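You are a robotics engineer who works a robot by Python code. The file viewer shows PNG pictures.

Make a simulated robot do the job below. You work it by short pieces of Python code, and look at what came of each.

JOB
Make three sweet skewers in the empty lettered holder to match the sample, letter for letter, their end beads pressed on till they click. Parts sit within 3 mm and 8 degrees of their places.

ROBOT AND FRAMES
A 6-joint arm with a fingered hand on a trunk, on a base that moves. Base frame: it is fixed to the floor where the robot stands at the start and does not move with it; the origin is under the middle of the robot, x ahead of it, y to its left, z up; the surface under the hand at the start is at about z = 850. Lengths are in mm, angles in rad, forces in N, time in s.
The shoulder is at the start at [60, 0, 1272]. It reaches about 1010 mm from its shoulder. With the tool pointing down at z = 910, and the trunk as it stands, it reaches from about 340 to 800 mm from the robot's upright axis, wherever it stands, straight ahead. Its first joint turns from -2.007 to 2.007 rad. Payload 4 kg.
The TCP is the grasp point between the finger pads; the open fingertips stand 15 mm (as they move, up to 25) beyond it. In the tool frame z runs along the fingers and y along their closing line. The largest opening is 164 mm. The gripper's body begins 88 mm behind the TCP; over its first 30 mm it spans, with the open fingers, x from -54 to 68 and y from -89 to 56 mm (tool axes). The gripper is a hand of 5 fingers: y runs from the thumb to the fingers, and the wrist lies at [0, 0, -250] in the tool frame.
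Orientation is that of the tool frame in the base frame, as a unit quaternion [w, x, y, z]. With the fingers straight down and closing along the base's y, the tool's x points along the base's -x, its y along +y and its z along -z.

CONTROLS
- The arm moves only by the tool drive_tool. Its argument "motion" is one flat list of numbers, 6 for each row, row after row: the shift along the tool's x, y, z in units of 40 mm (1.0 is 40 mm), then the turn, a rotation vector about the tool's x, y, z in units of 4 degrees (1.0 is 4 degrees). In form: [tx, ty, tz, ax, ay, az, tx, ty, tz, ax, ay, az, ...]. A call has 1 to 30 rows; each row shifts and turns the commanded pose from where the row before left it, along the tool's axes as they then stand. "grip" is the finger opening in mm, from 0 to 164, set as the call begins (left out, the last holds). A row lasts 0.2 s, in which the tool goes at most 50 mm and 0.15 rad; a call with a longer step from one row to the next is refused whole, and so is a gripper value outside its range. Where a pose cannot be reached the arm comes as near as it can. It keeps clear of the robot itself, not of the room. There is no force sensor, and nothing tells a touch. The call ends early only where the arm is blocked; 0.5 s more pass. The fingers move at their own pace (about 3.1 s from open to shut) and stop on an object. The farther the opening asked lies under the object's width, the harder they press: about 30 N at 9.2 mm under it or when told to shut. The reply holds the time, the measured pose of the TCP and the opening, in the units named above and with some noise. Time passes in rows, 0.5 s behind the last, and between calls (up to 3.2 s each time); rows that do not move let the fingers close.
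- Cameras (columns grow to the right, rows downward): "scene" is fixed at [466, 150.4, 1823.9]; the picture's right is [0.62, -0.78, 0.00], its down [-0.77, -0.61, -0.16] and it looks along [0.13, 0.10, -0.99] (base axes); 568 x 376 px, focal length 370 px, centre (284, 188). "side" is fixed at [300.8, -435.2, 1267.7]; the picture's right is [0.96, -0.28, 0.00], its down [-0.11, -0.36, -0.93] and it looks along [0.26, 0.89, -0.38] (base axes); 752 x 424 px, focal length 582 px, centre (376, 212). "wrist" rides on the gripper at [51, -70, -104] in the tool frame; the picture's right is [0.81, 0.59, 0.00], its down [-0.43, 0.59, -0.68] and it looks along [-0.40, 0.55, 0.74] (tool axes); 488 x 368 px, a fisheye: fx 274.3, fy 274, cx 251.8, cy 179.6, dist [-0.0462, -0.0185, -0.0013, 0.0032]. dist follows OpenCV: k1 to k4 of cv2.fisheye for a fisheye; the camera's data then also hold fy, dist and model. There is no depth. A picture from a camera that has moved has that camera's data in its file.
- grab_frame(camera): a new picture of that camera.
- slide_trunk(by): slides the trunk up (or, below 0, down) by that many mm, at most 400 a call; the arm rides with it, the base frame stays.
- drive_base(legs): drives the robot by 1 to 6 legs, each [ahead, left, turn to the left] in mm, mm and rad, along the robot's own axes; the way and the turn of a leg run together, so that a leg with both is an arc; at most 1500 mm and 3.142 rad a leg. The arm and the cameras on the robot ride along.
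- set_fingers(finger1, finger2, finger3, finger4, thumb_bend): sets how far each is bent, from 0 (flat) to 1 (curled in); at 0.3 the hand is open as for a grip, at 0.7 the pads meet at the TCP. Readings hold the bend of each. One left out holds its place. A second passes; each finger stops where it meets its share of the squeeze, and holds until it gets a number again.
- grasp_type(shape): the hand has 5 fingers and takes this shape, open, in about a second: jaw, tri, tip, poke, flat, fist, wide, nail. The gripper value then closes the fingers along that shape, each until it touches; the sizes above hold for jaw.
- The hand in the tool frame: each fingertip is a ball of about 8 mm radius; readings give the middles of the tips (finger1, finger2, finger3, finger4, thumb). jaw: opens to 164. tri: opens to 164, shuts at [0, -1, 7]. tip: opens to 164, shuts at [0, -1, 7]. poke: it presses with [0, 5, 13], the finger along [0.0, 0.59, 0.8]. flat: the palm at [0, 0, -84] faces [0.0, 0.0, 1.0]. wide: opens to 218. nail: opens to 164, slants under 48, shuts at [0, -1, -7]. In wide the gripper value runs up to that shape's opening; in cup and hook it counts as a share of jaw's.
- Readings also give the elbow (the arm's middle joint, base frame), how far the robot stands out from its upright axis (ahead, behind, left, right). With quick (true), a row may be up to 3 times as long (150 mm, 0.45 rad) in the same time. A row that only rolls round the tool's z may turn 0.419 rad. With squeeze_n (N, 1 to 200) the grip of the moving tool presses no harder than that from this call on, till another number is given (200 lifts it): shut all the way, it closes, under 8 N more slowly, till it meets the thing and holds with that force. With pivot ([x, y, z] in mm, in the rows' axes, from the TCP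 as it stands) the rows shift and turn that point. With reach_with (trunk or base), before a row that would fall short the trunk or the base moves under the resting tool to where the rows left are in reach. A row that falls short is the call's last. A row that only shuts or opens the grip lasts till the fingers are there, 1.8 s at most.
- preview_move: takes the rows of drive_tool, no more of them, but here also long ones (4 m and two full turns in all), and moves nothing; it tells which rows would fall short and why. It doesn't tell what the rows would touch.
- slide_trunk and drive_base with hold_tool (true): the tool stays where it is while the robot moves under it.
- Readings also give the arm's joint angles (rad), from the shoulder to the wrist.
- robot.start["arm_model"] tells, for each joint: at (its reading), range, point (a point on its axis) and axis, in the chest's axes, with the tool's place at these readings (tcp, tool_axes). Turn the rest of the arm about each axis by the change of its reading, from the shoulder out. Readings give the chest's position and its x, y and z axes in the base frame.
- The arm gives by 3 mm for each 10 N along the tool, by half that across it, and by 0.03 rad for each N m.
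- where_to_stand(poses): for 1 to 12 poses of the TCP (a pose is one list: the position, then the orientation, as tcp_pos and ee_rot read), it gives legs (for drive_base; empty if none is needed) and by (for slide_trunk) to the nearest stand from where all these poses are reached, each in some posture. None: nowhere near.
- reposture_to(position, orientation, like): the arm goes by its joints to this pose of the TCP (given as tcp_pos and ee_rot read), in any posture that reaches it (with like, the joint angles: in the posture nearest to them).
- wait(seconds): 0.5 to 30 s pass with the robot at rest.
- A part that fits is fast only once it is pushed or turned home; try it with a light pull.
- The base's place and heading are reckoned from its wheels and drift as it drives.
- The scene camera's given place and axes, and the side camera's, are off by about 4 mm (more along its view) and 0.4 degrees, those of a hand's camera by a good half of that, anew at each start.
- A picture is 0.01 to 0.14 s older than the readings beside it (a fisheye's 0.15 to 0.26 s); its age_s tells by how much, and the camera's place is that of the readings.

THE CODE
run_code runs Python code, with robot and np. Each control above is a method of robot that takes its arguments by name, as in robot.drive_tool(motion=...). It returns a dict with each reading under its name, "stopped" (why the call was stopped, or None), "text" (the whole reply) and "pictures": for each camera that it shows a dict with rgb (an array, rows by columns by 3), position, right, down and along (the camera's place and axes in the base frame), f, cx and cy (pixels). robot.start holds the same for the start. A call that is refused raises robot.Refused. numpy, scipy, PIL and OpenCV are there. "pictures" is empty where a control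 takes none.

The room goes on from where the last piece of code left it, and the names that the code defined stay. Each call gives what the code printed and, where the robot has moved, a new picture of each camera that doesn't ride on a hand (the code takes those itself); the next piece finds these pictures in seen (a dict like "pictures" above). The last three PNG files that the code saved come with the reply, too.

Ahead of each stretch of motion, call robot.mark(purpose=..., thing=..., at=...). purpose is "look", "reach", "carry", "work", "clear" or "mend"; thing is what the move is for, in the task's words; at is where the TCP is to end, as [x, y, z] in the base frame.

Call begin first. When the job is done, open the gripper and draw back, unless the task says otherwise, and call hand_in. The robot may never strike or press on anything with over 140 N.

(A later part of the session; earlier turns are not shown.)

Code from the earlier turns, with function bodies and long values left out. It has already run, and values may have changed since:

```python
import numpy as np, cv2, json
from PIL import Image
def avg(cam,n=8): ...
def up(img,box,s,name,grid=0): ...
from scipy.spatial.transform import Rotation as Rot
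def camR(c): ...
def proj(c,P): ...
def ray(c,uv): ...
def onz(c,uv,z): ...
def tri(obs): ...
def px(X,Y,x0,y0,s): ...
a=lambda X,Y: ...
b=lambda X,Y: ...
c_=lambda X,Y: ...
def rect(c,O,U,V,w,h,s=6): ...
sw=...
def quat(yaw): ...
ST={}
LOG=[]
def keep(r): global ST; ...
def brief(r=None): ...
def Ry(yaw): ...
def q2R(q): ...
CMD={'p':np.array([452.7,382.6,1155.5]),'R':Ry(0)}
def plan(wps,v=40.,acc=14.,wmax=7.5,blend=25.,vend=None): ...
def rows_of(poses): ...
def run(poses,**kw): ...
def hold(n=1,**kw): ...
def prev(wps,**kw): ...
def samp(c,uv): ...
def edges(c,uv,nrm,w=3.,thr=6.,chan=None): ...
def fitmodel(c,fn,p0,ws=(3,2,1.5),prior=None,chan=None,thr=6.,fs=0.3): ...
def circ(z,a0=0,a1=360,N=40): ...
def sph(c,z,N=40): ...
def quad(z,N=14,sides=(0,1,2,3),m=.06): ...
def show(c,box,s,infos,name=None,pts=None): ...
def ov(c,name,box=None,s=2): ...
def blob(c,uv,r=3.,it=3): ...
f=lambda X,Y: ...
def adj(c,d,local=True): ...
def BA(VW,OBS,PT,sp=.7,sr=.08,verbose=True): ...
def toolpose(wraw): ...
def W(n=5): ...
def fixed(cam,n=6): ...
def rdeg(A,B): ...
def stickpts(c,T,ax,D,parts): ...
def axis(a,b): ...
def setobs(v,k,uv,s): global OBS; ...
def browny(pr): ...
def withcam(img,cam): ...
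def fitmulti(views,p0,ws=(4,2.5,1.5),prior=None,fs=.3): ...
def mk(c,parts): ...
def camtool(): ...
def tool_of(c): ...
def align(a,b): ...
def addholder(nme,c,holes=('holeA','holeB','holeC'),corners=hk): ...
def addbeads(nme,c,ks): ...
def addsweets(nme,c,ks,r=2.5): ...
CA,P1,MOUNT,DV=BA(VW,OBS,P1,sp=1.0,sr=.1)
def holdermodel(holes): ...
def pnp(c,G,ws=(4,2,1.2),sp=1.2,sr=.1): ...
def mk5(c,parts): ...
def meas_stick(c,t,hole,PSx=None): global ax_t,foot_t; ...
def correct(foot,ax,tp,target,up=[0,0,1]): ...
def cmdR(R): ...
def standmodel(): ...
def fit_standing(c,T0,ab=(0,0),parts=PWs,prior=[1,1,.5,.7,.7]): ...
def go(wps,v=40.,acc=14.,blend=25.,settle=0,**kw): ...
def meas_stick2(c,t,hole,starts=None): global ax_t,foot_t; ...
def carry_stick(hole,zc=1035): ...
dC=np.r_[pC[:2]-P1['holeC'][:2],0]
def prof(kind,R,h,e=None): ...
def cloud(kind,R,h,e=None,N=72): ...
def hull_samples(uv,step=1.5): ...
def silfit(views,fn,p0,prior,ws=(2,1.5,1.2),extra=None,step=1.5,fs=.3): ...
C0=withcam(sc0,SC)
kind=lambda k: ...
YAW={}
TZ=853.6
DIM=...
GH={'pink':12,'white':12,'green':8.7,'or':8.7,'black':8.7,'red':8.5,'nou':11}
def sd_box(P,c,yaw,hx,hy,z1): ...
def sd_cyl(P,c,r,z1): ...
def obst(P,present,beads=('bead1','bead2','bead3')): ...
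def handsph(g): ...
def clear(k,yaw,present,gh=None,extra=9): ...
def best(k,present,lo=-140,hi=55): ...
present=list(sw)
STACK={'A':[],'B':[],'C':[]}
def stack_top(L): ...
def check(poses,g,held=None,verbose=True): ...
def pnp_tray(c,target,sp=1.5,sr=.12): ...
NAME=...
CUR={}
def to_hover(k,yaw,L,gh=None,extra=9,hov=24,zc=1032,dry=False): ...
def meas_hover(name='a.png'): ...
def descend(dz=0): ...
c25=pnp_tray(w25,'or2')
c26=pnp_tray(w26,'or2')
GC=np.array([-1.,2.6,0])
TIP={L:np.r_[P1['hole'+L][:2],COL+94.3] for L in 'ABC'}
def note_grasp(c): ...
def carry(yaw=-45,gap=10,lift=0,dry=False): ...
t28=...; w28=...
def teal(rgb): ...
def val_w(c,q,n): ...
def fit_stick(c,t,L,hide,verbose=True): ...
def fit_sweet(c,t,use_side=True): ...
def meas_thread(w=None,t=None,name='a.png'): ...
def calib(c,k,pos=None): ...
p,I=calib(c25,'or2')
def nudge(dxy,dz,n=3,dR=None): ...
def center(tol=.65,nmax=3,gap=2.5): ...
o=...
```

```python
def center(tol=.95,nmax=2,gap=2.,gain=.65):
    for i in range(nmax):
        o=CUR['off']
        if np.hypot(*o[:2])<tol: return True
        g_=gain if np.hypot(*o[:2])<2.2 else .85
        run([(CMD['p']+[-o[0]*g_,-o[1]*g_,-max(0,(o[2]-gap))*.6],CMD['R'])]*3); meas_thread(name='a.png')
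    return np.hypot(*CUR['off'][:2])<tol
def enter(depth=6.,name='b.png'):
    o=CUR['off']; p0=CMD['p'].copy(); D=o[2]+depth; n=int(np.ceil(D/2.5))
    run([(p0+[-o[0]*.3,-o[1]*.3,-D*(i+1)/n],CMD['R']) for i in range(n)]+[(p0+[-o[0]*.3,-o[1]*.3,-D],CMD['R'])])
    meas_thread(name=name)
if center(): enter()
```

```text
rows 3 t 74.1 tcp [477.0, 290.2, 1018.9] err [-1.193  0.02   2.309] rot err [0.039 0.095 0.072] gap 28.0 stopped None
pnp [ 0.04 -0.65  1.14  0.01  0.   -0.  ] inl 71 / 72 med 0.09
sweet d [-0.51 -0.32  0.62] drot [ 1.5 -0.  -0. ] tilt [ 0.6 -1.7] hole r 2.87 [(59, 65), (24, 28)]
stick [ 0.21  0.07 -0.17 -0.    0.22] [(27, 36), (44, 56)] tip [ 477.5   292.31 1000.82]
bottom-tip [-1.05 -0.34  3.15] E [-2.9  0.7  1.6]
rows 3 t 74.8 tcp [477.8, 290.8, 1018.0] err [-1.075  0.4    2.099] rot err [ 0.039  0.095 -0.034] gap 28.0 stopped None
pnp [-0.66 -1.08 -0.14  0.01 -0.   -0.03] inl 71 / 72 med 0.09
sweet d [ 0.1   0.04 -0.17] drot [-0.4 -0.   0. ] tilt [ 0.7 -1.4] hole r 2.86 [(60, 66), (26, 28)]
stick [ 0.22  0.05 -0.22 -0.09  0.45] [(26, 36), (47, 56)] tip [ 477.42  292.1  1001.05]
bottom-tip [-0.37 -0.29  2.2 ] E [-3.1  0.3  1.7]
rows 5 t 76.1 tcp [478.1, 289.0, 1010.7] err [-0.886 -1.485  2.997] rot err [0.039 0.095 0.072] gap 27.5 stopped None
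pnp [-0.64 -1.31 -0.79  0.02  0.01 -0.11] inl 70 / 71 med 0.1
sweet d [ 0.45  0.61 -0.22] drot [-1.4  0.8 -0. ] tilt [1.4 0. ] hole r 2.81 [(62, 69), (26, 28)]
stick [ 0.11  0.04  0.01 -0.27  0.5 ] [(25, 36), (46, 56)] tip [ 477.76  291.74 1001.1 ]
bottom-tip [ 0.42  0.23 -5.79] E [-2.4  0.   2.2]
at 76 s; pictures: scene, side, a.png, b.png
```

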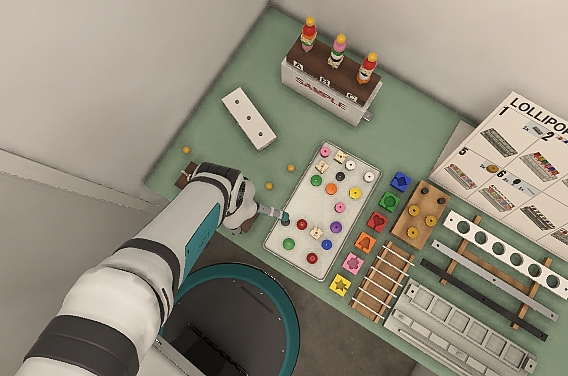

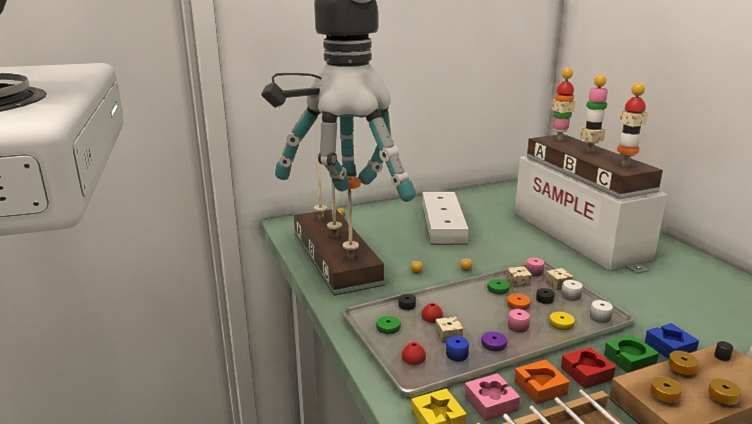

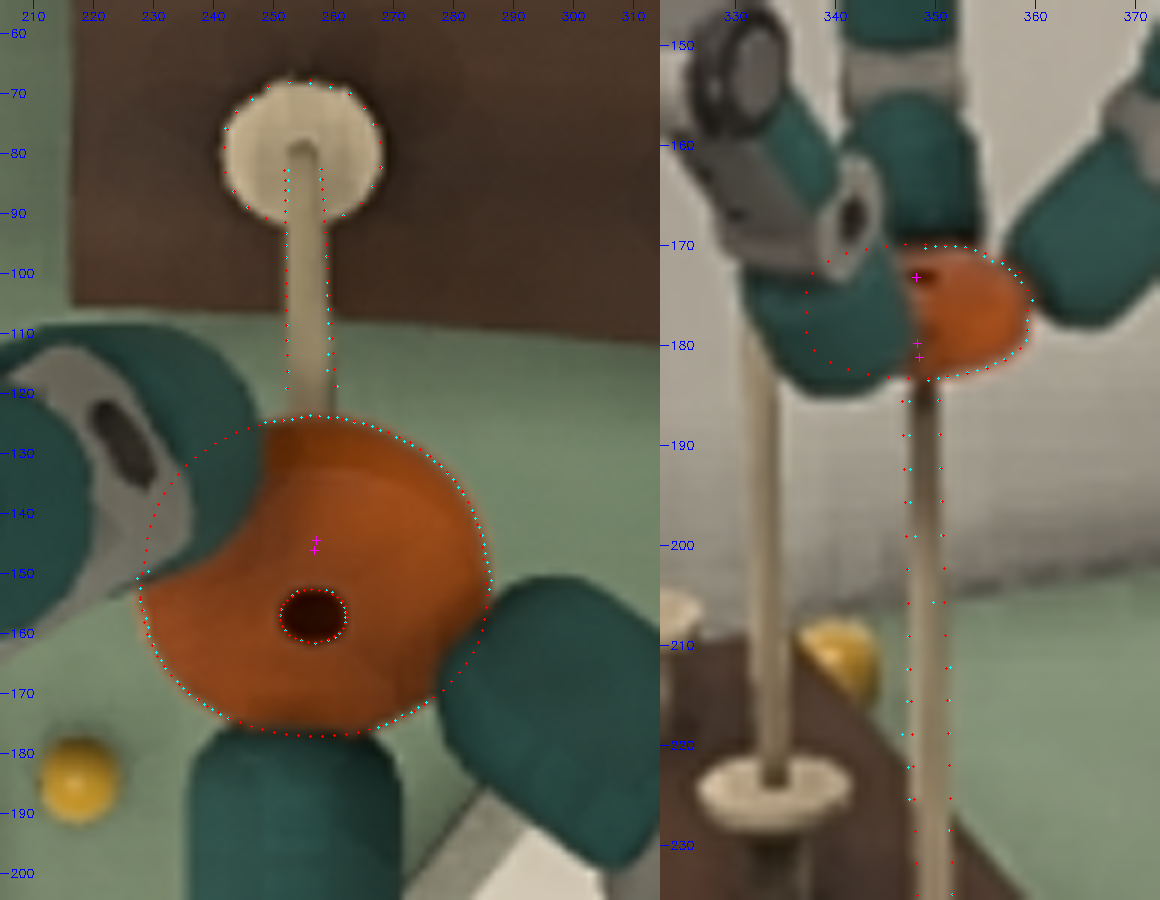

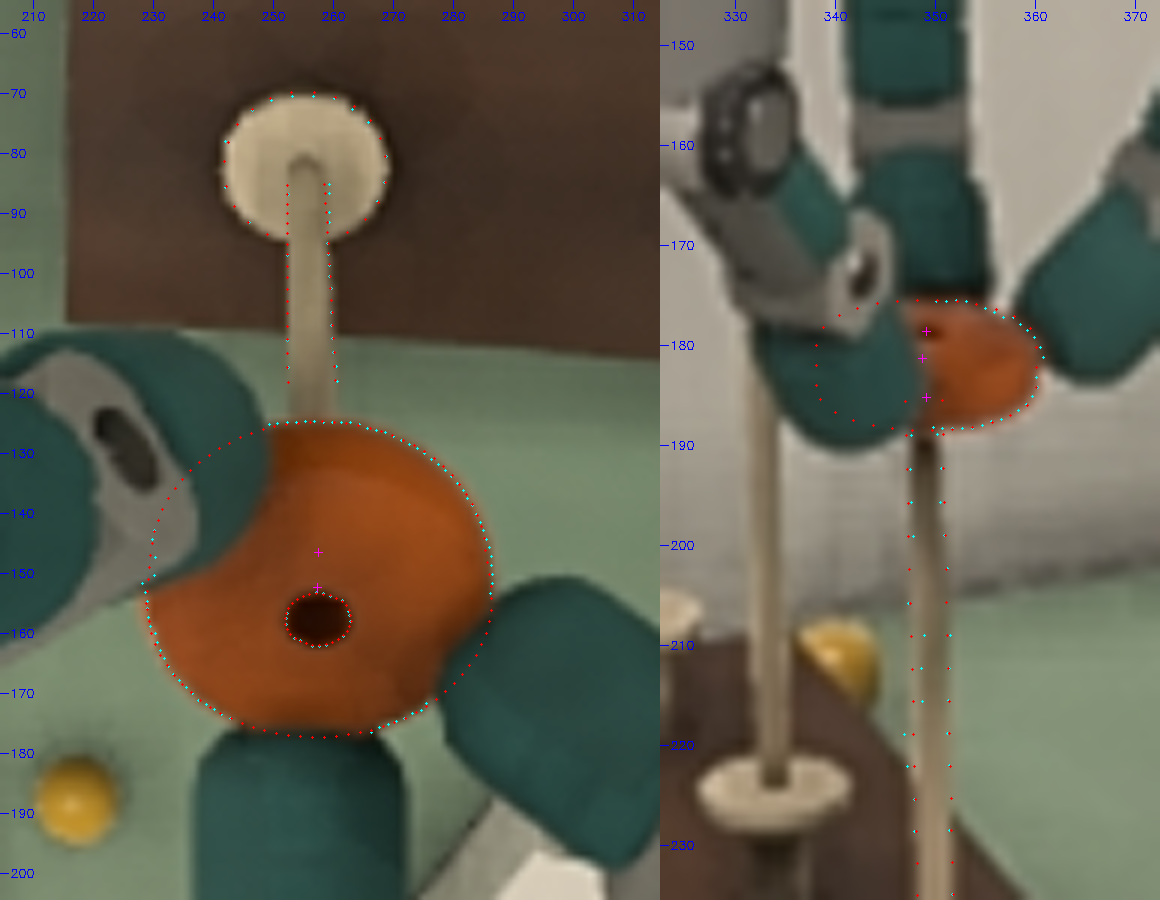

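```python
def slide(gap=5.,yaw2=None,open_to=None,name='a.png'):
    L=CUR['L']; H=P1['hole'+L]+(dC if L=='C' else 0); seat=np.r_[H[:2]+.3*(CUR['tip'][:2]-H[:2]),stack_top(L)+gap]
    dv=seat-CUR['bot']; dR=Rot.identity()
    if yaw2 is not None: dR=Rot.from_euler('z',yaw2,degrees=True); dv=dv+dR.apply(CUR['tp']-CUR['bot'])-(CUR['tp']-CUR['bot'])
    ps=plan([(CMD['p']+dv,dR*CMD['R'])],v=18,acc=6); check(ps,ST['finger_gap']+10); run(ps)
    ta=fixed('side',3)
    robot.mark(purpose='clear',thing=NAME[CUR['kd']]+' on '+L,at=[*CMD['p'][:2].round(1).tolist(),1040])
    hold(2,grip=float(open_to or 2*DIM[CUR['kd']][0]+9+(8 if CUR['kd']=='nou' else 0))); tb=fixed('side',3); w=W(3); CUR['wrel']=w
    STACK[L].append(CUR['k']); present.remove(CUR['k'])
    u=proj(tb,seat).astype(int); bx=(u[0]-30,u[1]-60,u[0]+30,u[1]+25)
    Image.fromarray(np.hstack([up(ta['rgb'],bx,6,None,10),up(tb['rgb'],bx,6,None,10),up(w['rgb'],(190,100,340,270),3,None,10)])).save(name)
slide()
for k in present:
    if kind(k) in GH: print(k,best(k,present))
```

```text
clear {'stickB': 21, 'holder': 22}
rows 8 t 78.0 tcp [479.7, 290.5, 927.3] err [ 1.214 -0.107  3.502] rot err [-0.067  0.139 -0.034] gap 27.5 stopped None
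rows 2 t 79.7 tcp [479.6, 290.5, 927.7] err [ 1.114 -0.107  3.902] rot err [-0.067  0.139 -0.034] gap 39.1 stopped None
pink1 (np.float64(-1.9), np.float64(-26.0), np.float64(-1.9), 'rim3', np.float64(1.2), 'rim0')
nou1 (np.float64(-9.6), np.float64(-10.36831956565357), np.float64(-9.6), 'pink1', np.float64(-1.7), 'rim3')
nou2 (np.float64(-8.9), np.float64(-79.5018198760668), np.float64(-3.9), 'rim3', np.float64(-6.9), 'white2')
white1 (np.float64(-2.9), np.float64(-125.0), np.float64(-2.9), 'rim3', np.float64(-0.4), 'yellow')
white2 (np.float64(-2.9), np.float64(-11.0), np.float64(-2.9), 'rim2', np.float64(2.1), 'pink2')
black1 (np.float64(0.5), np.float64(1.0), np.float64(0.5), 'nou2', np.float64(3.4), 'pink2')
green1 (np.float64(-3.6), np.float64(-71.0), np.float64(-2.5), 'nou1', np.float64(-1.6), 'pink2')
or1 (np.float64(-3.4), np.float64(-92.0), np.float64(0.6), 'black1', np.float64(-1.4), 'bead2')
pink2 (np.float64(-3.1), np.float64(28.0), np.float64(6.5), 'or1', np.float64(-1.1), 'rim2')
black2 (np.float64(-3.3), np.float64(-29.0), np.float64(-3.3), 'rim0', np.float64(3.1), 'rim0')
red1 (np.float64(-2.3), np.float64(-59.0), np.float64(11.5), 'green2', np.float64(-0.3), 'blue')
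nou3 (np.float64(-8.4), np.float64(-97.99071833847051), np.float64(-0.2), 'purple', np.float64(-6.4), 'black2')
green2 (np.float64(6.0), np.float64(13.0), np.float64(7.9), 'rim1', np.float64(11.3), 'red1')
red2 (np.float64(2.0), np.float64(34.0), np.float64(2.0), 'rim1', np.float64(4.6), 'purple')
at 80 s; pictures: scene, side, a.png
```

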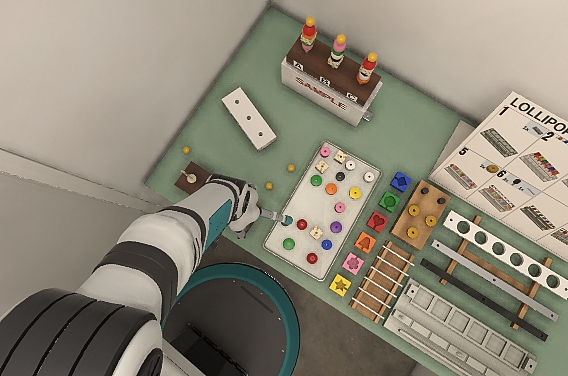

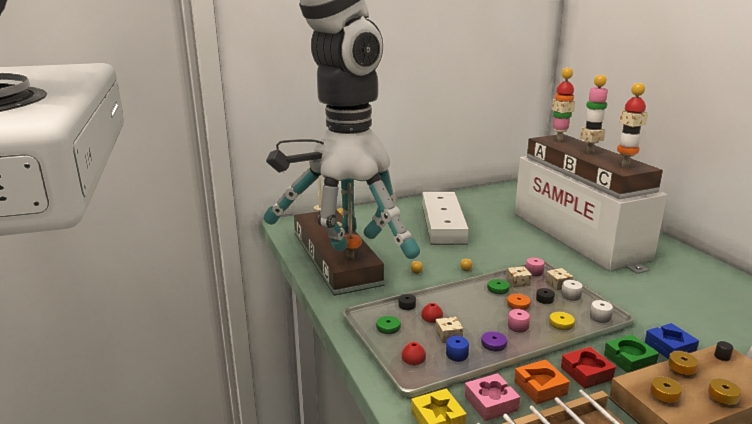

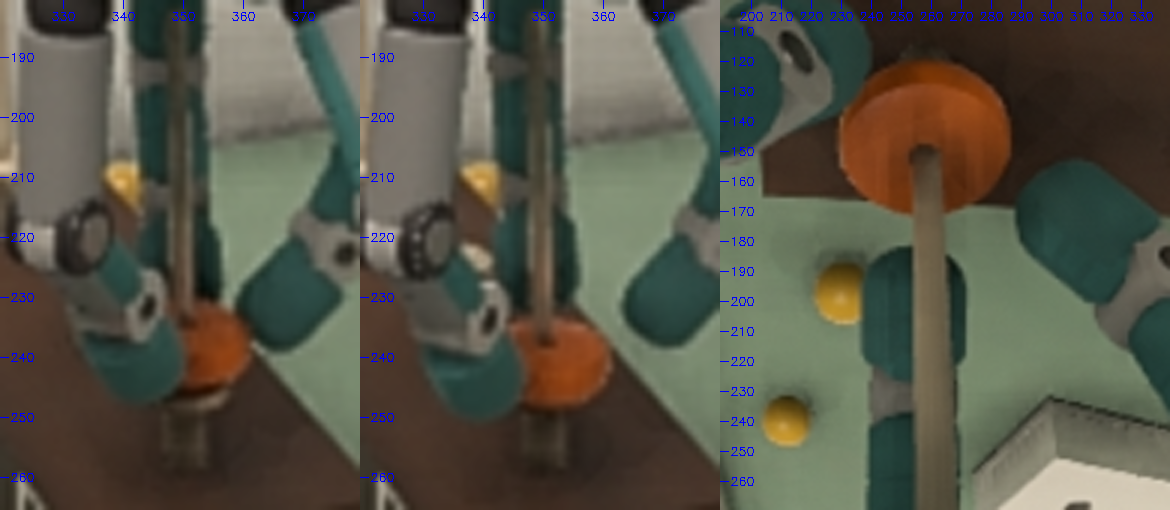

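```python
GHS={'pink':(12,15.5),'white':(12,15.5),'green':(8.3,),'or':(8.3,),'black':(8.3,9.5),'red':(8.3,),'nou':(11,14.5)}
GAP={'pink':34,'white':34,'green':38,'or':38,'black':32,'red':36,'nou':39}
def hs2(g):
    S=[];O=[];O2=[]
    for a_ in (54,126,270):
        e=np.array([np.cos(np.radians(a_)),np.sin(np.radians(a_)),0]); r=g/2+8
        for rr,z,rad in [(r,7,8.3),(r+3.5,1,9.5),(r+7,-5,10),(r+11,-14,10),(r+16,-26,9)]: S.append([*(e*rr+[0,0,z]),rad])
    for a_ in (-18,198):
        e=np.array([np.cos(np.radians(a_)),np.sin(np.radians(a_)),0])
        for rr,z,rad in [(117,-9,8.5),(113,-14,10),(100,-25,10)]: O.append([*(e*rr+[0,0,z]),rad])
        for rr,z,rad in [(111,-4,8.5),(105,0,8.5),(102,-7,10),(99,3,8.5)]: O2.append([*(e*rr+[0,0,z]),rad])
    return np.array(S),np.array(O),np.array(O2)
MOLD2=onz(C0,(420,213),890); print(MOLD2)
TAB={}
for k in present:
    kd=kind(k)
    if kd not in GHS: continue
    ys=np.arange(-171,70,3.) if kd!='nou' else [y for y in YAW[k]+90*np.arange(-3,3) if -195<y<88]
    L=[]
    for gh in GHS[kd]:
        for y in ys:
            tp=np.r_[P1[k][:2],TZ+gh+7]+(Ry(y).apply([0,2.5,0]) if kd=='nou' else 0); e=[]
            for X in hs2(GAP[kd]):
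                Pw=Ry(y).apply(X[:,:3])+tp; o=obst(Pw,[j for j in present if j!=k]); o['block']=sd_box(Pw,MOLD2,6,80,42,900)
                e.append({j:float((v-X[:,3]).min()) for j,v in o.items() if (v-X[:,3]).min()<12})
            L.append((y,gh,e))
    TAB[k]=L
def opt(k,pres,mode,top=1):
    out=[]
    for y,gh,e in TAB[k]:
        m=[min([12]+[v for j,v in d_.items() if j not in sw or j in pres]) for d_ in e]
        s=min(m[0]+.5,m[1],m[2] if mode else 99,5); out.append((s-.006*abs(y+45)-(.3 if gh>GHS[kind(k)][0] else 0),y,gh,np.round(m,1)))
    out.sort(key=lambda l:-l[0]); return out[0] if top==1 else out[:top]
RECIPE={'A':['pink','green','nou','or','red'],'B':['nou','black','white','green','pink'],'C':['or','white','black','nou','red']}
from functools import lru_cache
def search(mode,lead=1):
    oc=lru_cache(None)(lambda k,pres:opt(k,pres,mode))
    @lru_cache(None)
    def f(n,pres):
        if n==(5,5,5): return 0,[]
        best=(1e9,[])
        for i,L in enumerate('ABC'):
            if n[i]==5 or n[i]+1-min(n)>lead+1: continue
            for k in pres:
                if kind(k)!=RECIPE[L][n[i]]: continue
                o=oc(k,pres); n2=tuple(x+(j==i) for j,x in enumerate(n)); c,rest=f(n2,pres-{k})
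                c+=np.exp(-o[0]/1.5)+(.05 if n[i]>min(n) else 0)
                if c<best[0]: best=(c,[(L,k,o)]+rest)
        return best
    return f(tuple(len(STACK[L]) for L in 'ABC'),frozenset(present))
for mode in (1,0):
    c_,seq=search(mode); print('mode',mode,c_)
    for L,k,o in seq: print(L,k,round(o[1]),o[2],o[3])
```

```text
[753.939 -61.102 890.   ]
mode 1 9.901759723709086
A pink2 27 15.5 [8.8 7.8 5.1]
C white2 -18 15.5 [0.8 6.8 5.3]
B nou2 -80 14.5 [-0.2 12.  10.4]
A green2 -3 8.3 [ 5.2 10.3  5.3]
B black1 -3 8.3 [ 5.  12.  11.3]
B white1 12 12 [ 4.5 12.  12. ]
C black2 -30 9.5 [-2.8 10.7  9.6]
A nou3 -98 14.5 [2.6 6.6 2.8]
A or1 3 8.3 [1.1 9.4 2.6]
A red1 -57 8.3 [12.   9.4  3.2]
B green1 9 8.3 [0.7 9.6 1.1]
B pink1 -24 15.5 [ 1.7 12.   5.7]
C nou1 -100 11 [10.7 12.  12. ]
C red2 -165 8.3 [ 4.8 12.  12. ]
mode 0 9.035433454559467
A pink2 -12 12 [ 6.2  5.6 -2.4]
B nou2 -80 14.5 [-0.2 10.4 -6.1]
A green2 -45 8.3 [ 4.5  5.4 -3.6]
B black1 -3 8.3 [ 5.  12.  11.3]
C white2 -96 15.5 [ 1.4  3.  -4.4]
A nou3 82 14.5 [ 7.4  6.6 -5.4]
C black2 -30 9.5 [-2.8 10.7  9.6]
B white1 12 12 [ 4.5 12.  12. ]
A or1 -81 8.3 [ 8.7  5.2 -2.6]
A red1 -45 8.3 [12.   9.4 -6.2]
B green1 9 8.3 [0.7 9.6 1.1]
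B pink1 -24 15.5 [ 1.7 12.   5.7]
C nou1 -100 11 [10.7 12.  12. ]
C red2 -3 8.3 [10.1  7.1 -2.6]
at 80 s; pictures: none, as the robot has not moved
```

```python
DIM['or']=DIM['green']=(14.95,9.8,2.0)
def to_hover(k,yaw,L,gh,g=None,hov=None,zc=1032,dry=False):
    kd=kind(k); g=g or GAP[kd]; hov=hov or (32-gh)
    tgt=np.r_[P1[k][:2],TZ+gh+7]; Rg=Ry(yaw); gc=GC+([0,-2.5,0] if kd=='nou' else 0); q=tgt-Rg.apply(gc)+[0,0,hov]-np.array([-2,.5,.8])
    a0=np.r_[CMD['p'][:2],zc+8]; dirv=q[:2]-a0[:2]; Rq=cmdR(Rg)
    for f_ in (.35,.5,.65,.8,1.):
        wp=[(a0,CMD['R']),(np.r_[a0[:2]+f_*dirv,zc],Rot.from_rotvec((Rq*CMD['R'].inv()).as_rotvec()*min(1,f_+.15))*CMD['R']),(q+[0,0,32],Rq),(q,Rq)]
        ps=plan(wp,40,10,blend=[16,50,25])
        if check(ps,max(g,ST['finger_gap']),verbose=False)>7: break
    m=check(ps,max(g,ST['finger_gap'])); print('f',f_,'rows',len(ps))
    if dry or m<4: return False
    CUR.clear(); CUR.update(k=k,kd=kd,yaw=yaw,L=L,tgt=tgt,g=g,gc=gc)
    robot.mark(purpose='reach',thing=NAME[kd]+' for '+L,at=tgt.round(1).tolist())
    run(ps+[ps[-1]]*2,**({'grip':float(g)} if abs(g-ST['finger_gap'])>3.05 else {})); return True
def descend(dz=0,dxy=(0,0)):
    k=CUR['k']; Rg=Ry(CUR['yaw']); tgt=CUR['tgt']+np.r_[(CUR['c']['tgt']-P1[k])[:2]+dxy,dz]-Rg.apply(CUR['gc'])
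    q=CMD['p']+tgt-CUR['tp']; Rq=Rg*CUR['tR'].inv()*CMD['R']; p0=CMD['p'].copy()
    run([(np.r_[p0[:2]+(q-p0)[:2]*a_,p0[2]+(q-p0)[2]*b_],Rq) for a_,b_ in((.8,.15),(1,.5),(1,.83),(1,1))])
def grab(name='b.png',under=6,sq=12):
    kd=CUR['kd']; wd=2*DIM[kd][0]+(3 if kd=='nou' else -2 if kd=='red' else 0)
    hold(3,grip=float(wd-under),squeeze_n=sq); print(ST['fingertips'])
    w=W(); c=pnp_tray(w,CUR['k']); CUR['cg']=c; note_grasp(c); tp,tR=tool_of(c); print('ball centre over tray',round(tp[2]-7-TZ,1),'moved',(c['tgt']-P1[CUR['k']]).round(1))
    show(c,(170,80,350,230),4,[],name,pts=proj(c,np.array([P1[CUR['k']]])))
if to_hover('pink2',27,'A',15.5):
    meas_hover(); p,I=calib(CUR['c'],'pink2'); _=show(CUR['c'],(190,90,330,210),5,[I],'b.png')
```

```text
clear {'stickB': 21, 'stickC': 21, 'holder': 24}
f 0.35 rows 17
rows 19 t 83.7 tcp [648.1, 101.4, 893.9] err [ 1.216 -1.492  2.1  ] rot err [-0.088  0.377  0.184] gap 34.3 stopped None
pnp_tray [-0.5  -2.58  1.25 -0.07 -0.03 -0.03] {'nou1': [0.4, 0.5], 'white2': [0.0, -0.1], 'black1': [0.5, 0.3], 'or1': [-0.7, 0.1], 'pink2': [-0.3, -0.4], 'purple': [0.2, -0.7], 'red2': [-0.8, 0.4]}
target seen [-0.12  0.3   0.  ] tp-tgt [ 3.16 -6.86 17.13] E [ 0.9 -3.6  1.4] rot [ 0.16  0.1  -0.14]
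calib pink2 [12.62 20.19  2.4   0.  ] 67 90
at 84 s; pictures: scene, side, a.png, b.png
```

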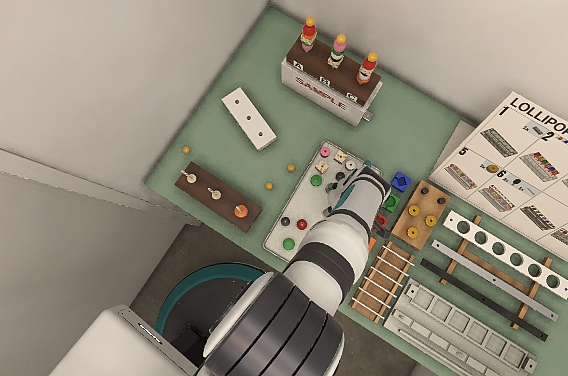

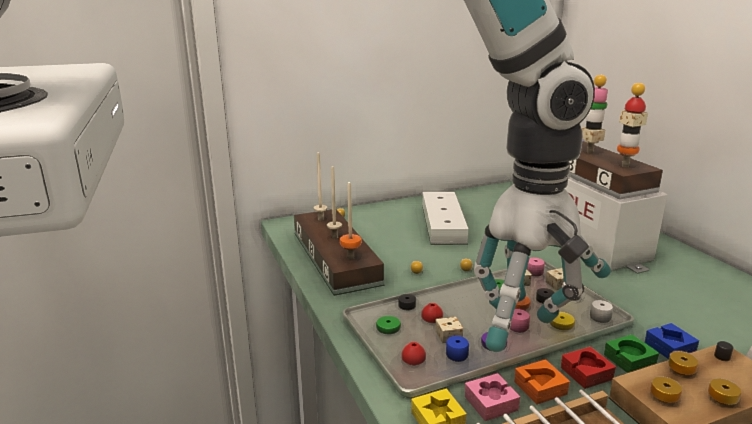

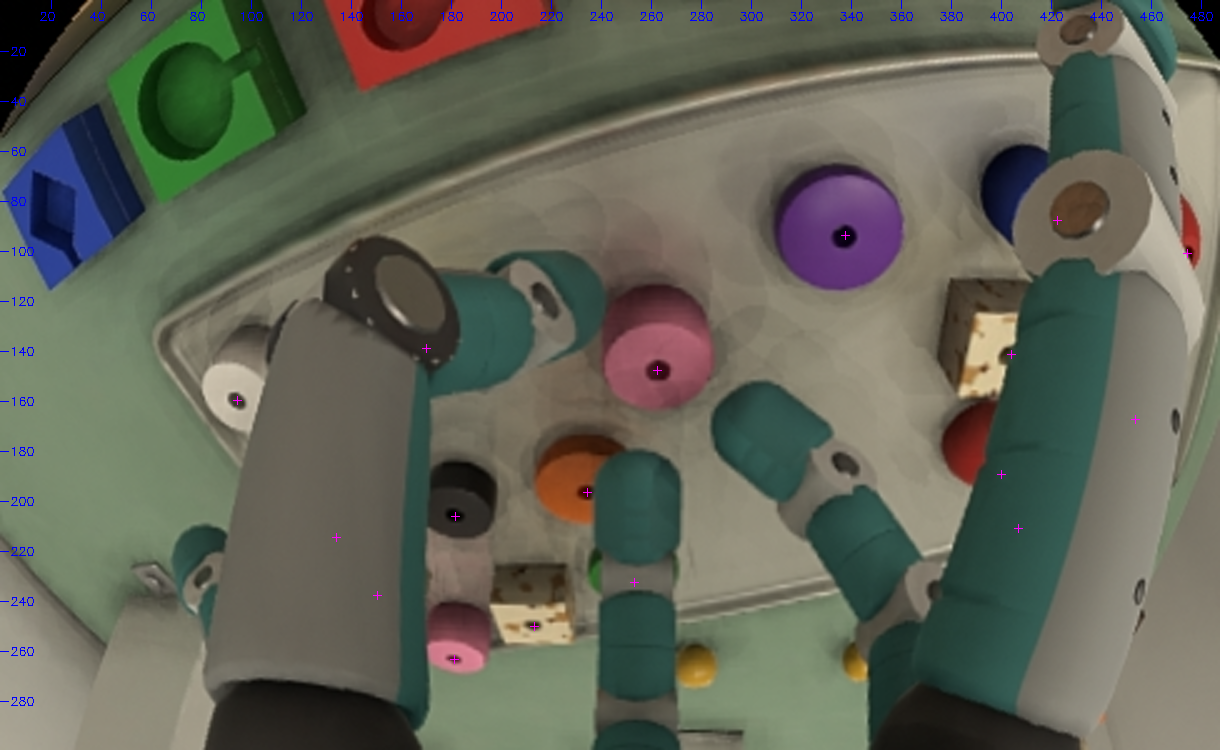

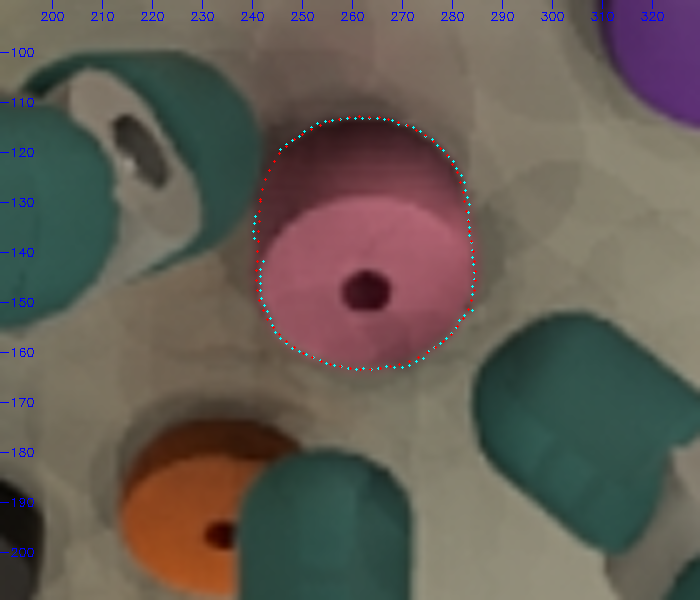

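```python
DIM['pink']=DIM['white']=(12.65,20.1,2.4)
TIP={L:np.r_[TIP[L][:2],1000.8] for L in 'ABC'}
EH={L:np.array([-2.,-.2,1.8]) for L in 'ABC'}
descend(); grab()
if ST['finger_gap']>20 and carry(gap=8,lift=34):
    meas_thread()
```

```text
rows 4 t 84.9 tcp [642.6, 107.0, 877.5] err [-1.296 -0.275  2.834] rot err [-0.35   0.263 -0.075] gap 34.3 stopped None
rows 3 t 86.5 tcp [642.7, 107.0, 877.6] err [-1.196 -0.275  2.934] rot err [-0.35   0.263 -0.075] gap 24.0 stopped None
[[97.5, -31.7, 0.7], [11.0, 16.0, 5.8], [-12.1, 16.3, 6.0], [-99.8, -32.7, 0.3], [0.2, -17.0, 6.4]]
pnp_tray [-2.27 -2.49  1.05 -0.05  0.   -0.04] {'nou1': [0.3, 0.6], 'or1': [0.5, 0.1], 'pink2': [-1.0, -3.6], 'green2': [-0.2, 0.2]}
in hand [-2.76  3.6   1.71]
ball centre over tray 14.4 moved [-0.1  2.4  0. ]
clear {'stickA': 9, 'stickB': 20, 'stickC': 12}
f 0.65 rows 18
rows 20 t 90.6 tcp [461.1, 442.9, 1029.1] err [-0.945  0.268  0.272] rot err [-0.207  0.377  0.328] gap 24.4 stopped None
pnp [-0.27  0.45 -2.01  0.   -0.02 -0.03] inl 96 / 97 med 0.05
sweet d [-0.51 -0.52  1.16] drot [-0.9  0.2 -0. ] tilt [0.4 0.9] hole r 2.93 [(39, 64), (22, 26)]
stick [ 0.41  0.3   0.09 -0.    0.44] [(28, 36), (47, 56)] tip [ 465.12  443.32 1001.04]
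bottom-tip [-1.02  0.77  9.51] E [-1.8  1.7  2.4]
at 91 s; pictures: scene, side, b.png, a.png
```

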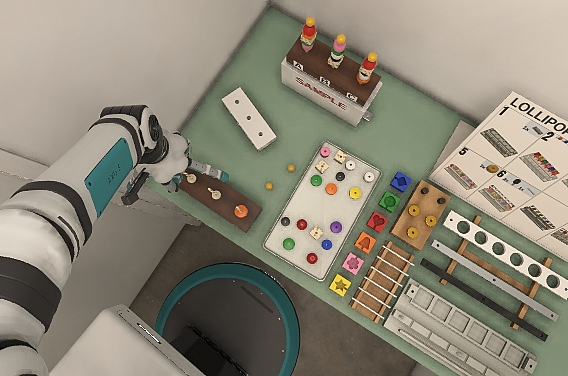

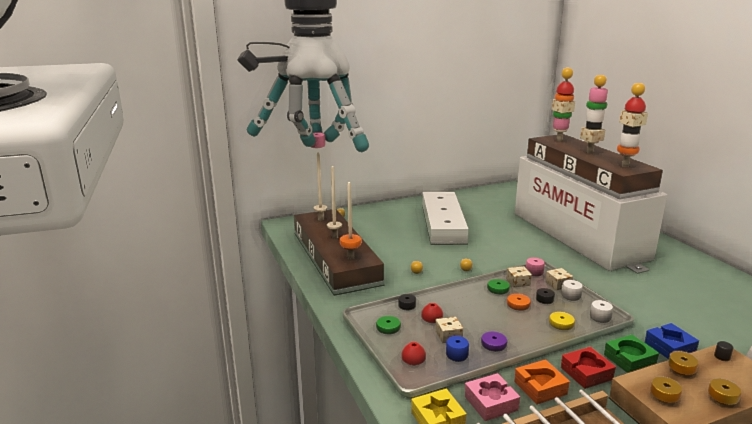

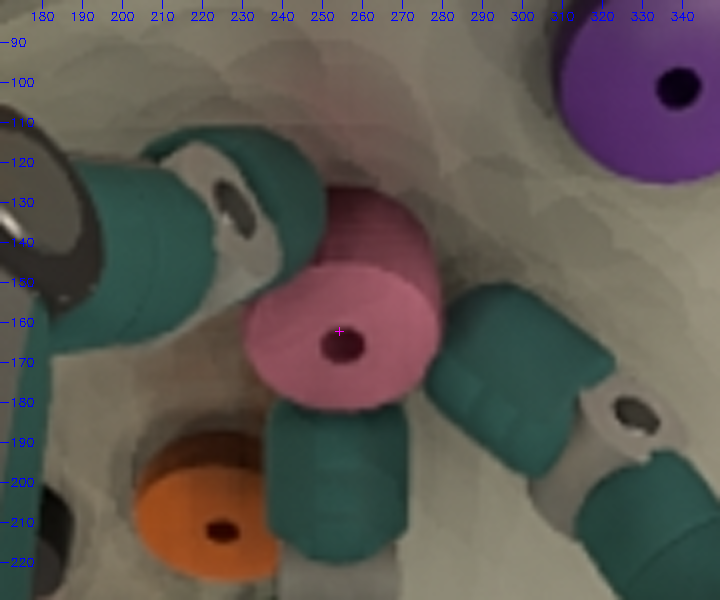

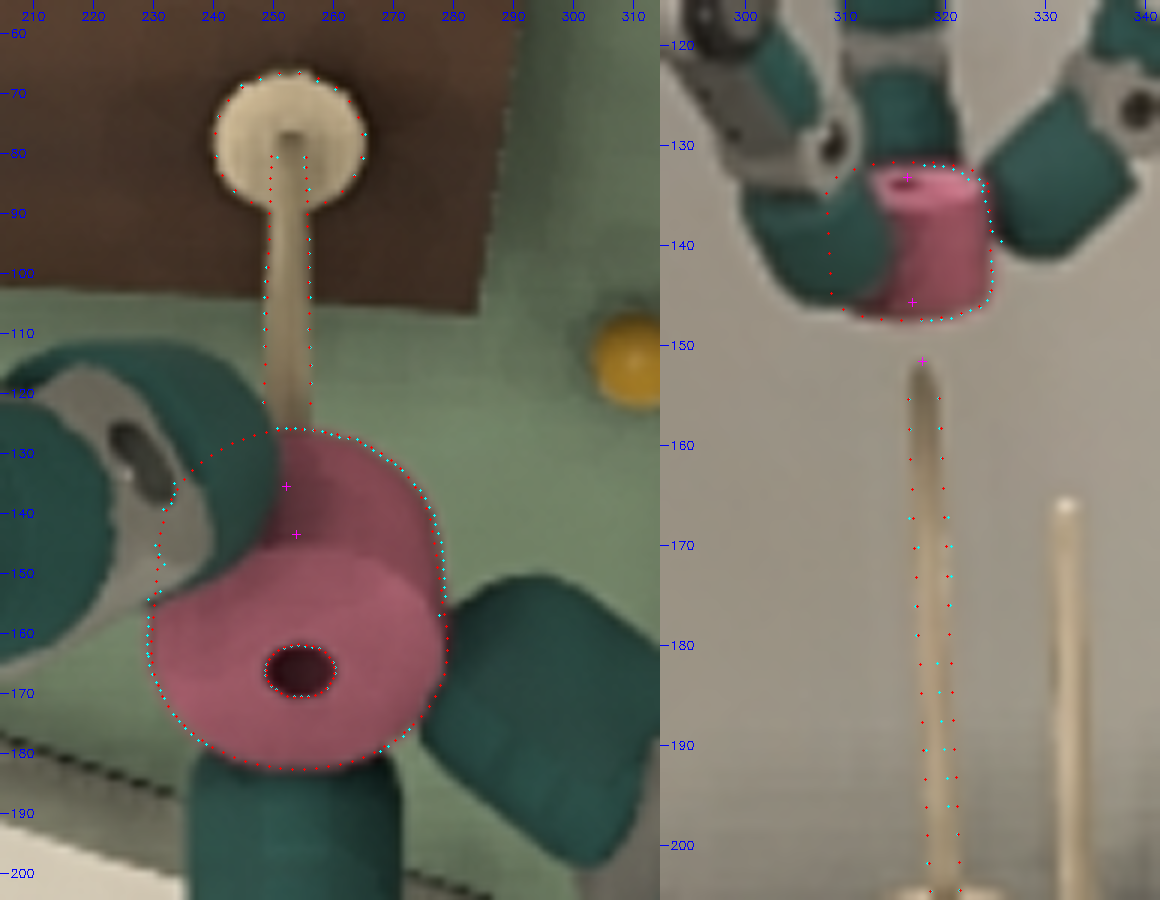

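```python
def approach(gain=.8,gap=2.2):
    o=CUR['off']; nudge(-o[:2]*gain,-(o[2]-gap)); meas_thread(name='a.png')
approach()
if center(tol=1.0): enter()
```

```text
rows 4 t 91.8 tcp [461.9, 441.1, 1020.4] err [-0.957 -0.915 -1.117] rot err [-0.207  0.377  0.328] gap 24.1 stopped None
pnp [ 0.69  0.15 -0.7   0.03 -0.   -0.02] inl 95 / 96 med 0.07
sweet d [-0.12 -0.47  0.2 ] drot [ 3.3 -0.3  0. ] tilt [ 0.1 -2.5] hole r 2.89 [(55, 64), (18, 27)]
stick [ 0.49  0.38 -0.11 -0.12  0.24] [(26, 36), (54, 56)] tip [ 464.8   443.17 1000.84]
bottom-tip [0.13 0.11 1.79] E [-1.7  0.8  1.6]
rows 5 t 93.0 tcp [463.0, 442.3, 1015.6] err [0.182 0.319 1.871] rot err [-0.207  0.377  0.328] gap 24.1 stopped None
pnp [ 1.27  0.98 -0.6   0.02 -0.01 -0.01] inl 89 / 92 med 0.09
sweet d [ 0.25  0.05 -0.31] drot [0.  0.4 0. ] tilt [ 0.6 -2.4] hole r 2.87 [(52, 62), (15, 27)]
stick [ 0.09  0.35 -0.02 -0.02  0.96] [(30, 36), (41, 56)] tip [ 464.58  443.33 1001.56]
bottom-tip [-0.17  0.36 -5.71] E [-2.3  1.2  2.9]
at 93 s; pictures: scene, side, a.png, b.png
```

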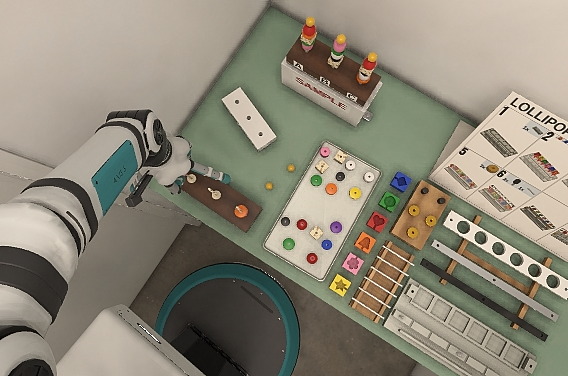

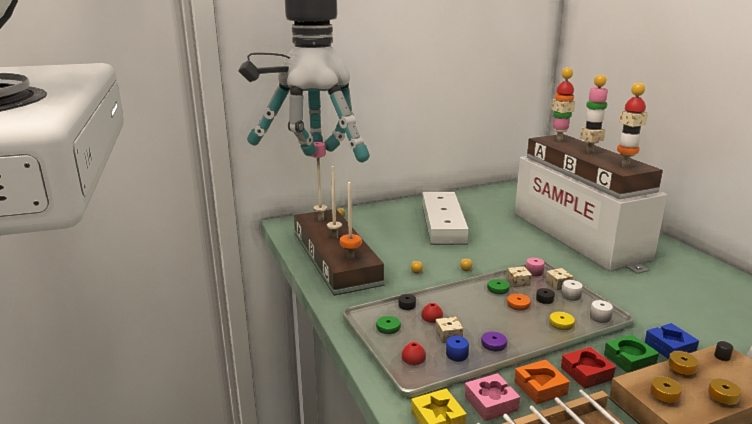

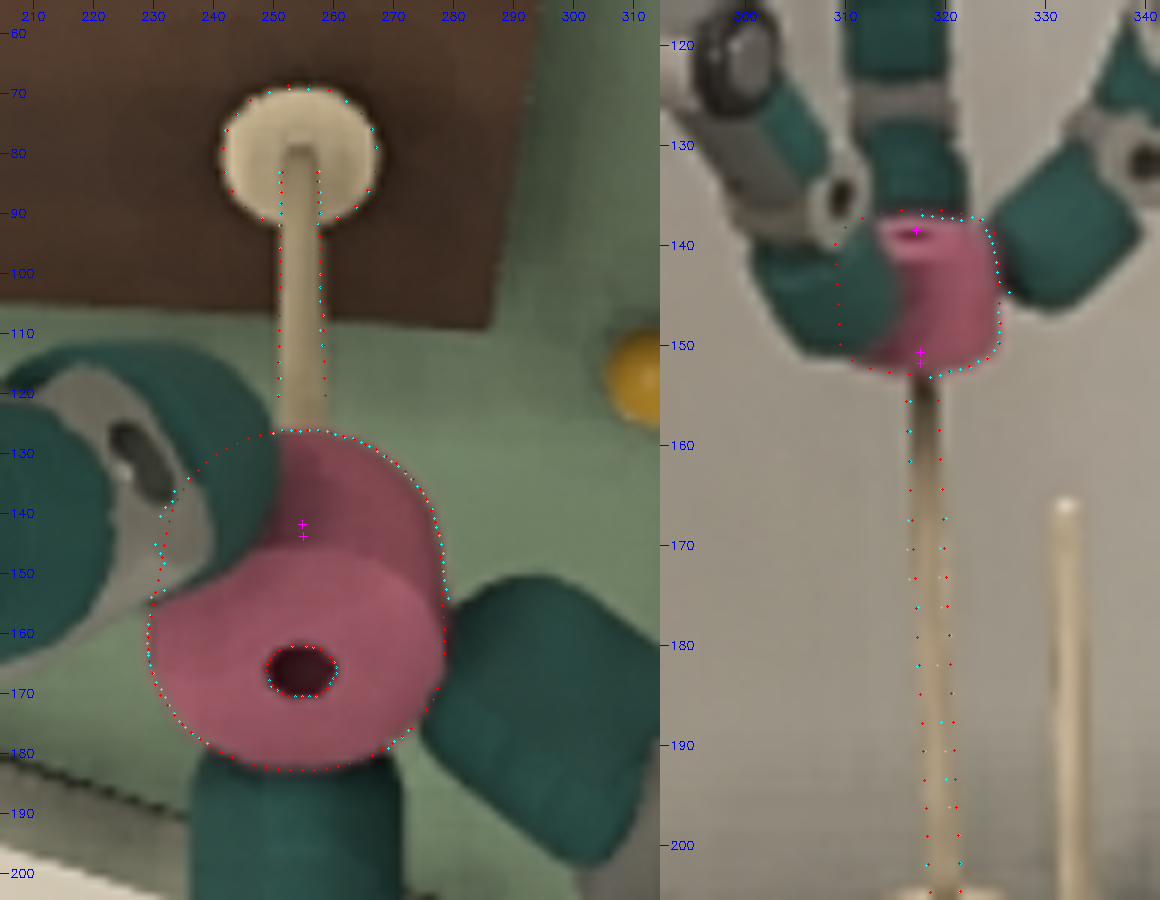

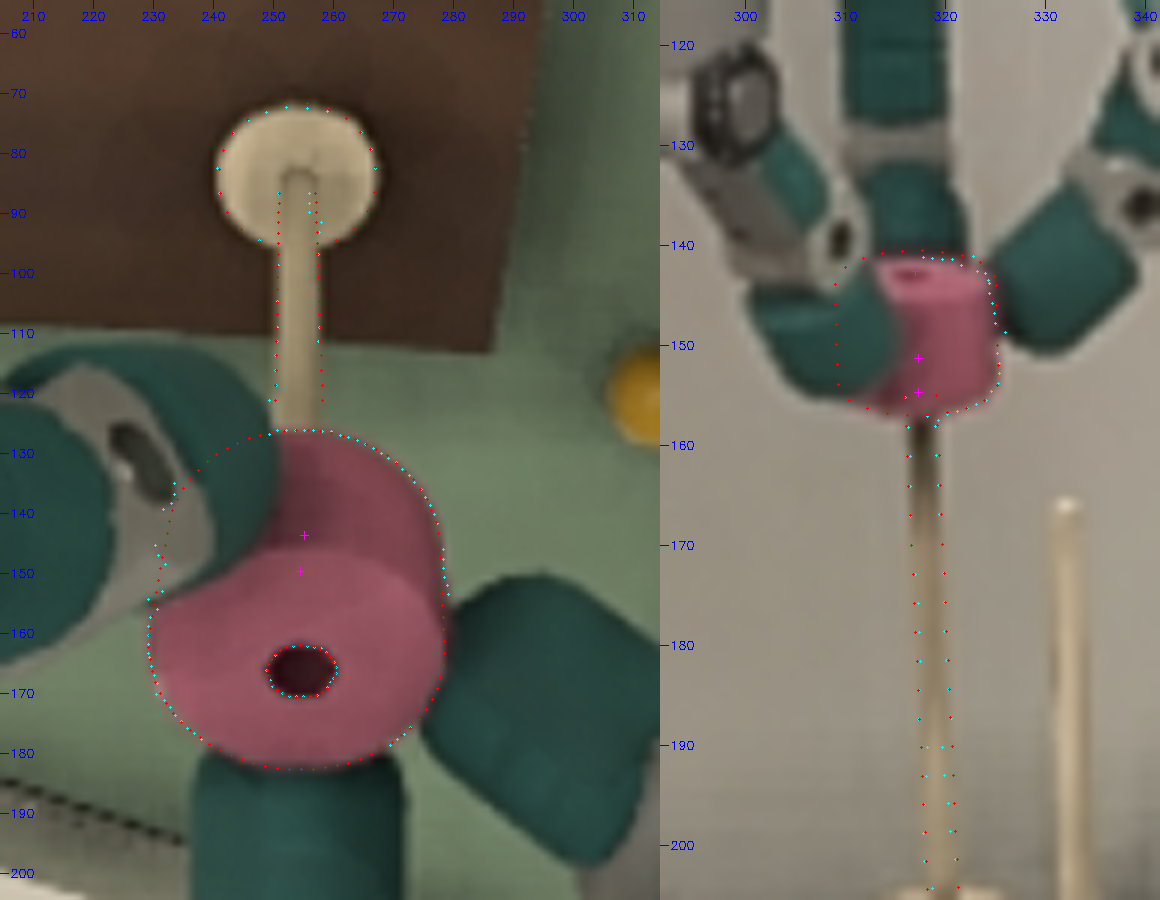

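```python
def val_w(c,q,n): return ~teal(samp(c,q+2*n))&~teal(samp(c,q-2*n))&~teal(samp(c,q+3.5*n))&~((q[:,0]<243)&(q[:,1]<150))
def slide(gap=5.,yaw2=0,open_to=None,name='c.png'):
    L=CUR['L']; H=P1['hole'+L]+(dC if L=='C' else 0); seat=np.r_[H[:2]+.3*(CUR['tip'][:2]-H[:2]),stack_top(L)+gap]
    dR=Rot.from_euler('z',yaw2,degrees=True)*Rot.from_rotvec(.6*align(CUR['ax'],[0,0,1]).as_rotvec())
    p0,Ra=CMD['p'].copy(),CMD['R']; arm=CUR['tp']-CUR['bot']; dv=seat-CUR['bot']
    ps0=plan([(p0+dv,dR*Ra)],v=18,acc=6,wmax=8.); ps=[(p+(R*Ra.inv()).apply(arm)-arm,R) for p,R in ps0]
    if check(ps,ST['finger_gap']+10)<2: print('NOT MOVED'); return False
    run(ps); ta=fixed('side',3)
    robot.mark(purpose='clear',thing=NAME[CUR['kd']]+' on '+L,at=[*CMD['p'][:2].round(1).tolist(),1040])
    hold(2,grip=float(open_to or GAP[CUR['kd']])); tb=fixed('side',3); w=W(3); CUR['wrel']=w
    STACK[L].append(CUR['k']); present.remove(CUR['k'])
    u=proj(tb,seat).astype(int); bx=(u[0]-30,u[1]-60,u[0]+30,u[1]+25)
    Image.fromarray(np.hstack([up(ta['rgb'],bx,6,None,10),up(tb['rgb'],bx,6,None,10),up(w['rgb'],(190,100,340,270),3,None,10)])).save(name); return True
def to_hover(k,yaw,L,gh,g=None,hov=None,zc=1032,dry=False):
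    kd=kind(k); g=g or GAP[kd]; hov=hov or (32-gh)
    tgt=np.r_[P1[k][:2],TZ+gh+7]; Rg=Ry(yaw); gc=GC+([0,-2.5,0] if kd=='nou' else 0); q=tgt-Rg.apply(gc-GC)+[0,0,hov]-np.array([.5,-.3,1.])
    a0=np.r_[CMD['p'][:2],zc+8]; dirv=q[:2]-a0[:2]; Rq=cmdR(Rg)
    for f_ in (.35,.5,.65,.8,1.):
        wp=[(a0,CMD['R']),(np.r_[a0[:2]+f_*dirv,zc],Rot.from_rotvec((Rq*CMD['R'].inv()).as_rotvec()*min(1,f_+.15))*CMD['R']),(q+[0,0,32],Rq),(q,Rq)]
        ps=plan(wp,40,10,blend=[16,50,25])
        if check(ps,max(g,ST['finger_gap']),verbose=False)>7: break
    m=check(ps,max(g,ST['finger_gap'])); print('f',f_,'rows',len(ps))
    if dry or m<4: return False
    CUR.clear(); CUR.update(k=k,kd=kd,yaw=yaw,L=L,tgt=tgt,g=g,gc=gc)
    robot.mark(purpose='reach',thing=NAME[kd]+' for '+L,at=tgt.round(1).tolist())
    run(ps+[ps[-1]]*2,**({'grip':float(g)} if abs(g-ST['finger_gap'])>3.05 else {})); return True
if slide() and to_hover('white2',-18,'C',15.5): meas_hover()
```

```text
clear {'stickB': 14}
rows 8 t 94.9 tcp [461.8, 442.8, 930.5] err [-1.033  0.872  1.235] rot err [-0.24   0.094 -0.187] gap 24.1 stopped None
rows 2 t 96.6 tcp [461.6, 442.7, 930.6] err [-1.233  0.772  1.335] rot err [-0.24   0.094 -0.187] gap 35.0 stopped None
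clear {'stickA': 13, 'stickB': 14, 'stickC': 7}
f 0.35 rows 19
rows 21 t 101.0 tcp [754.2, 93.7, 894.0] err [-0.743 -1.35   2.4  ] rot err [-0.199  0.35   0.06 ] gap 35.0 stopped None
pnp_tray [-1.89 -2.42  1.28  0.02 -0.03  0.03] {'white2': [-0.0, -0.3], 'black1': [-0.1, 0.2], 'yellow': [-0.0, 0.1]}
target seen [0.18 0.13 0.  ] tp-tgt [-3.31 -3.23 16.05] E [-2.8 -3.5  0.5] rot [-0.06 -0.06 -0.16]
at 101 s; pictures: scene, side, c.png, a.png
```

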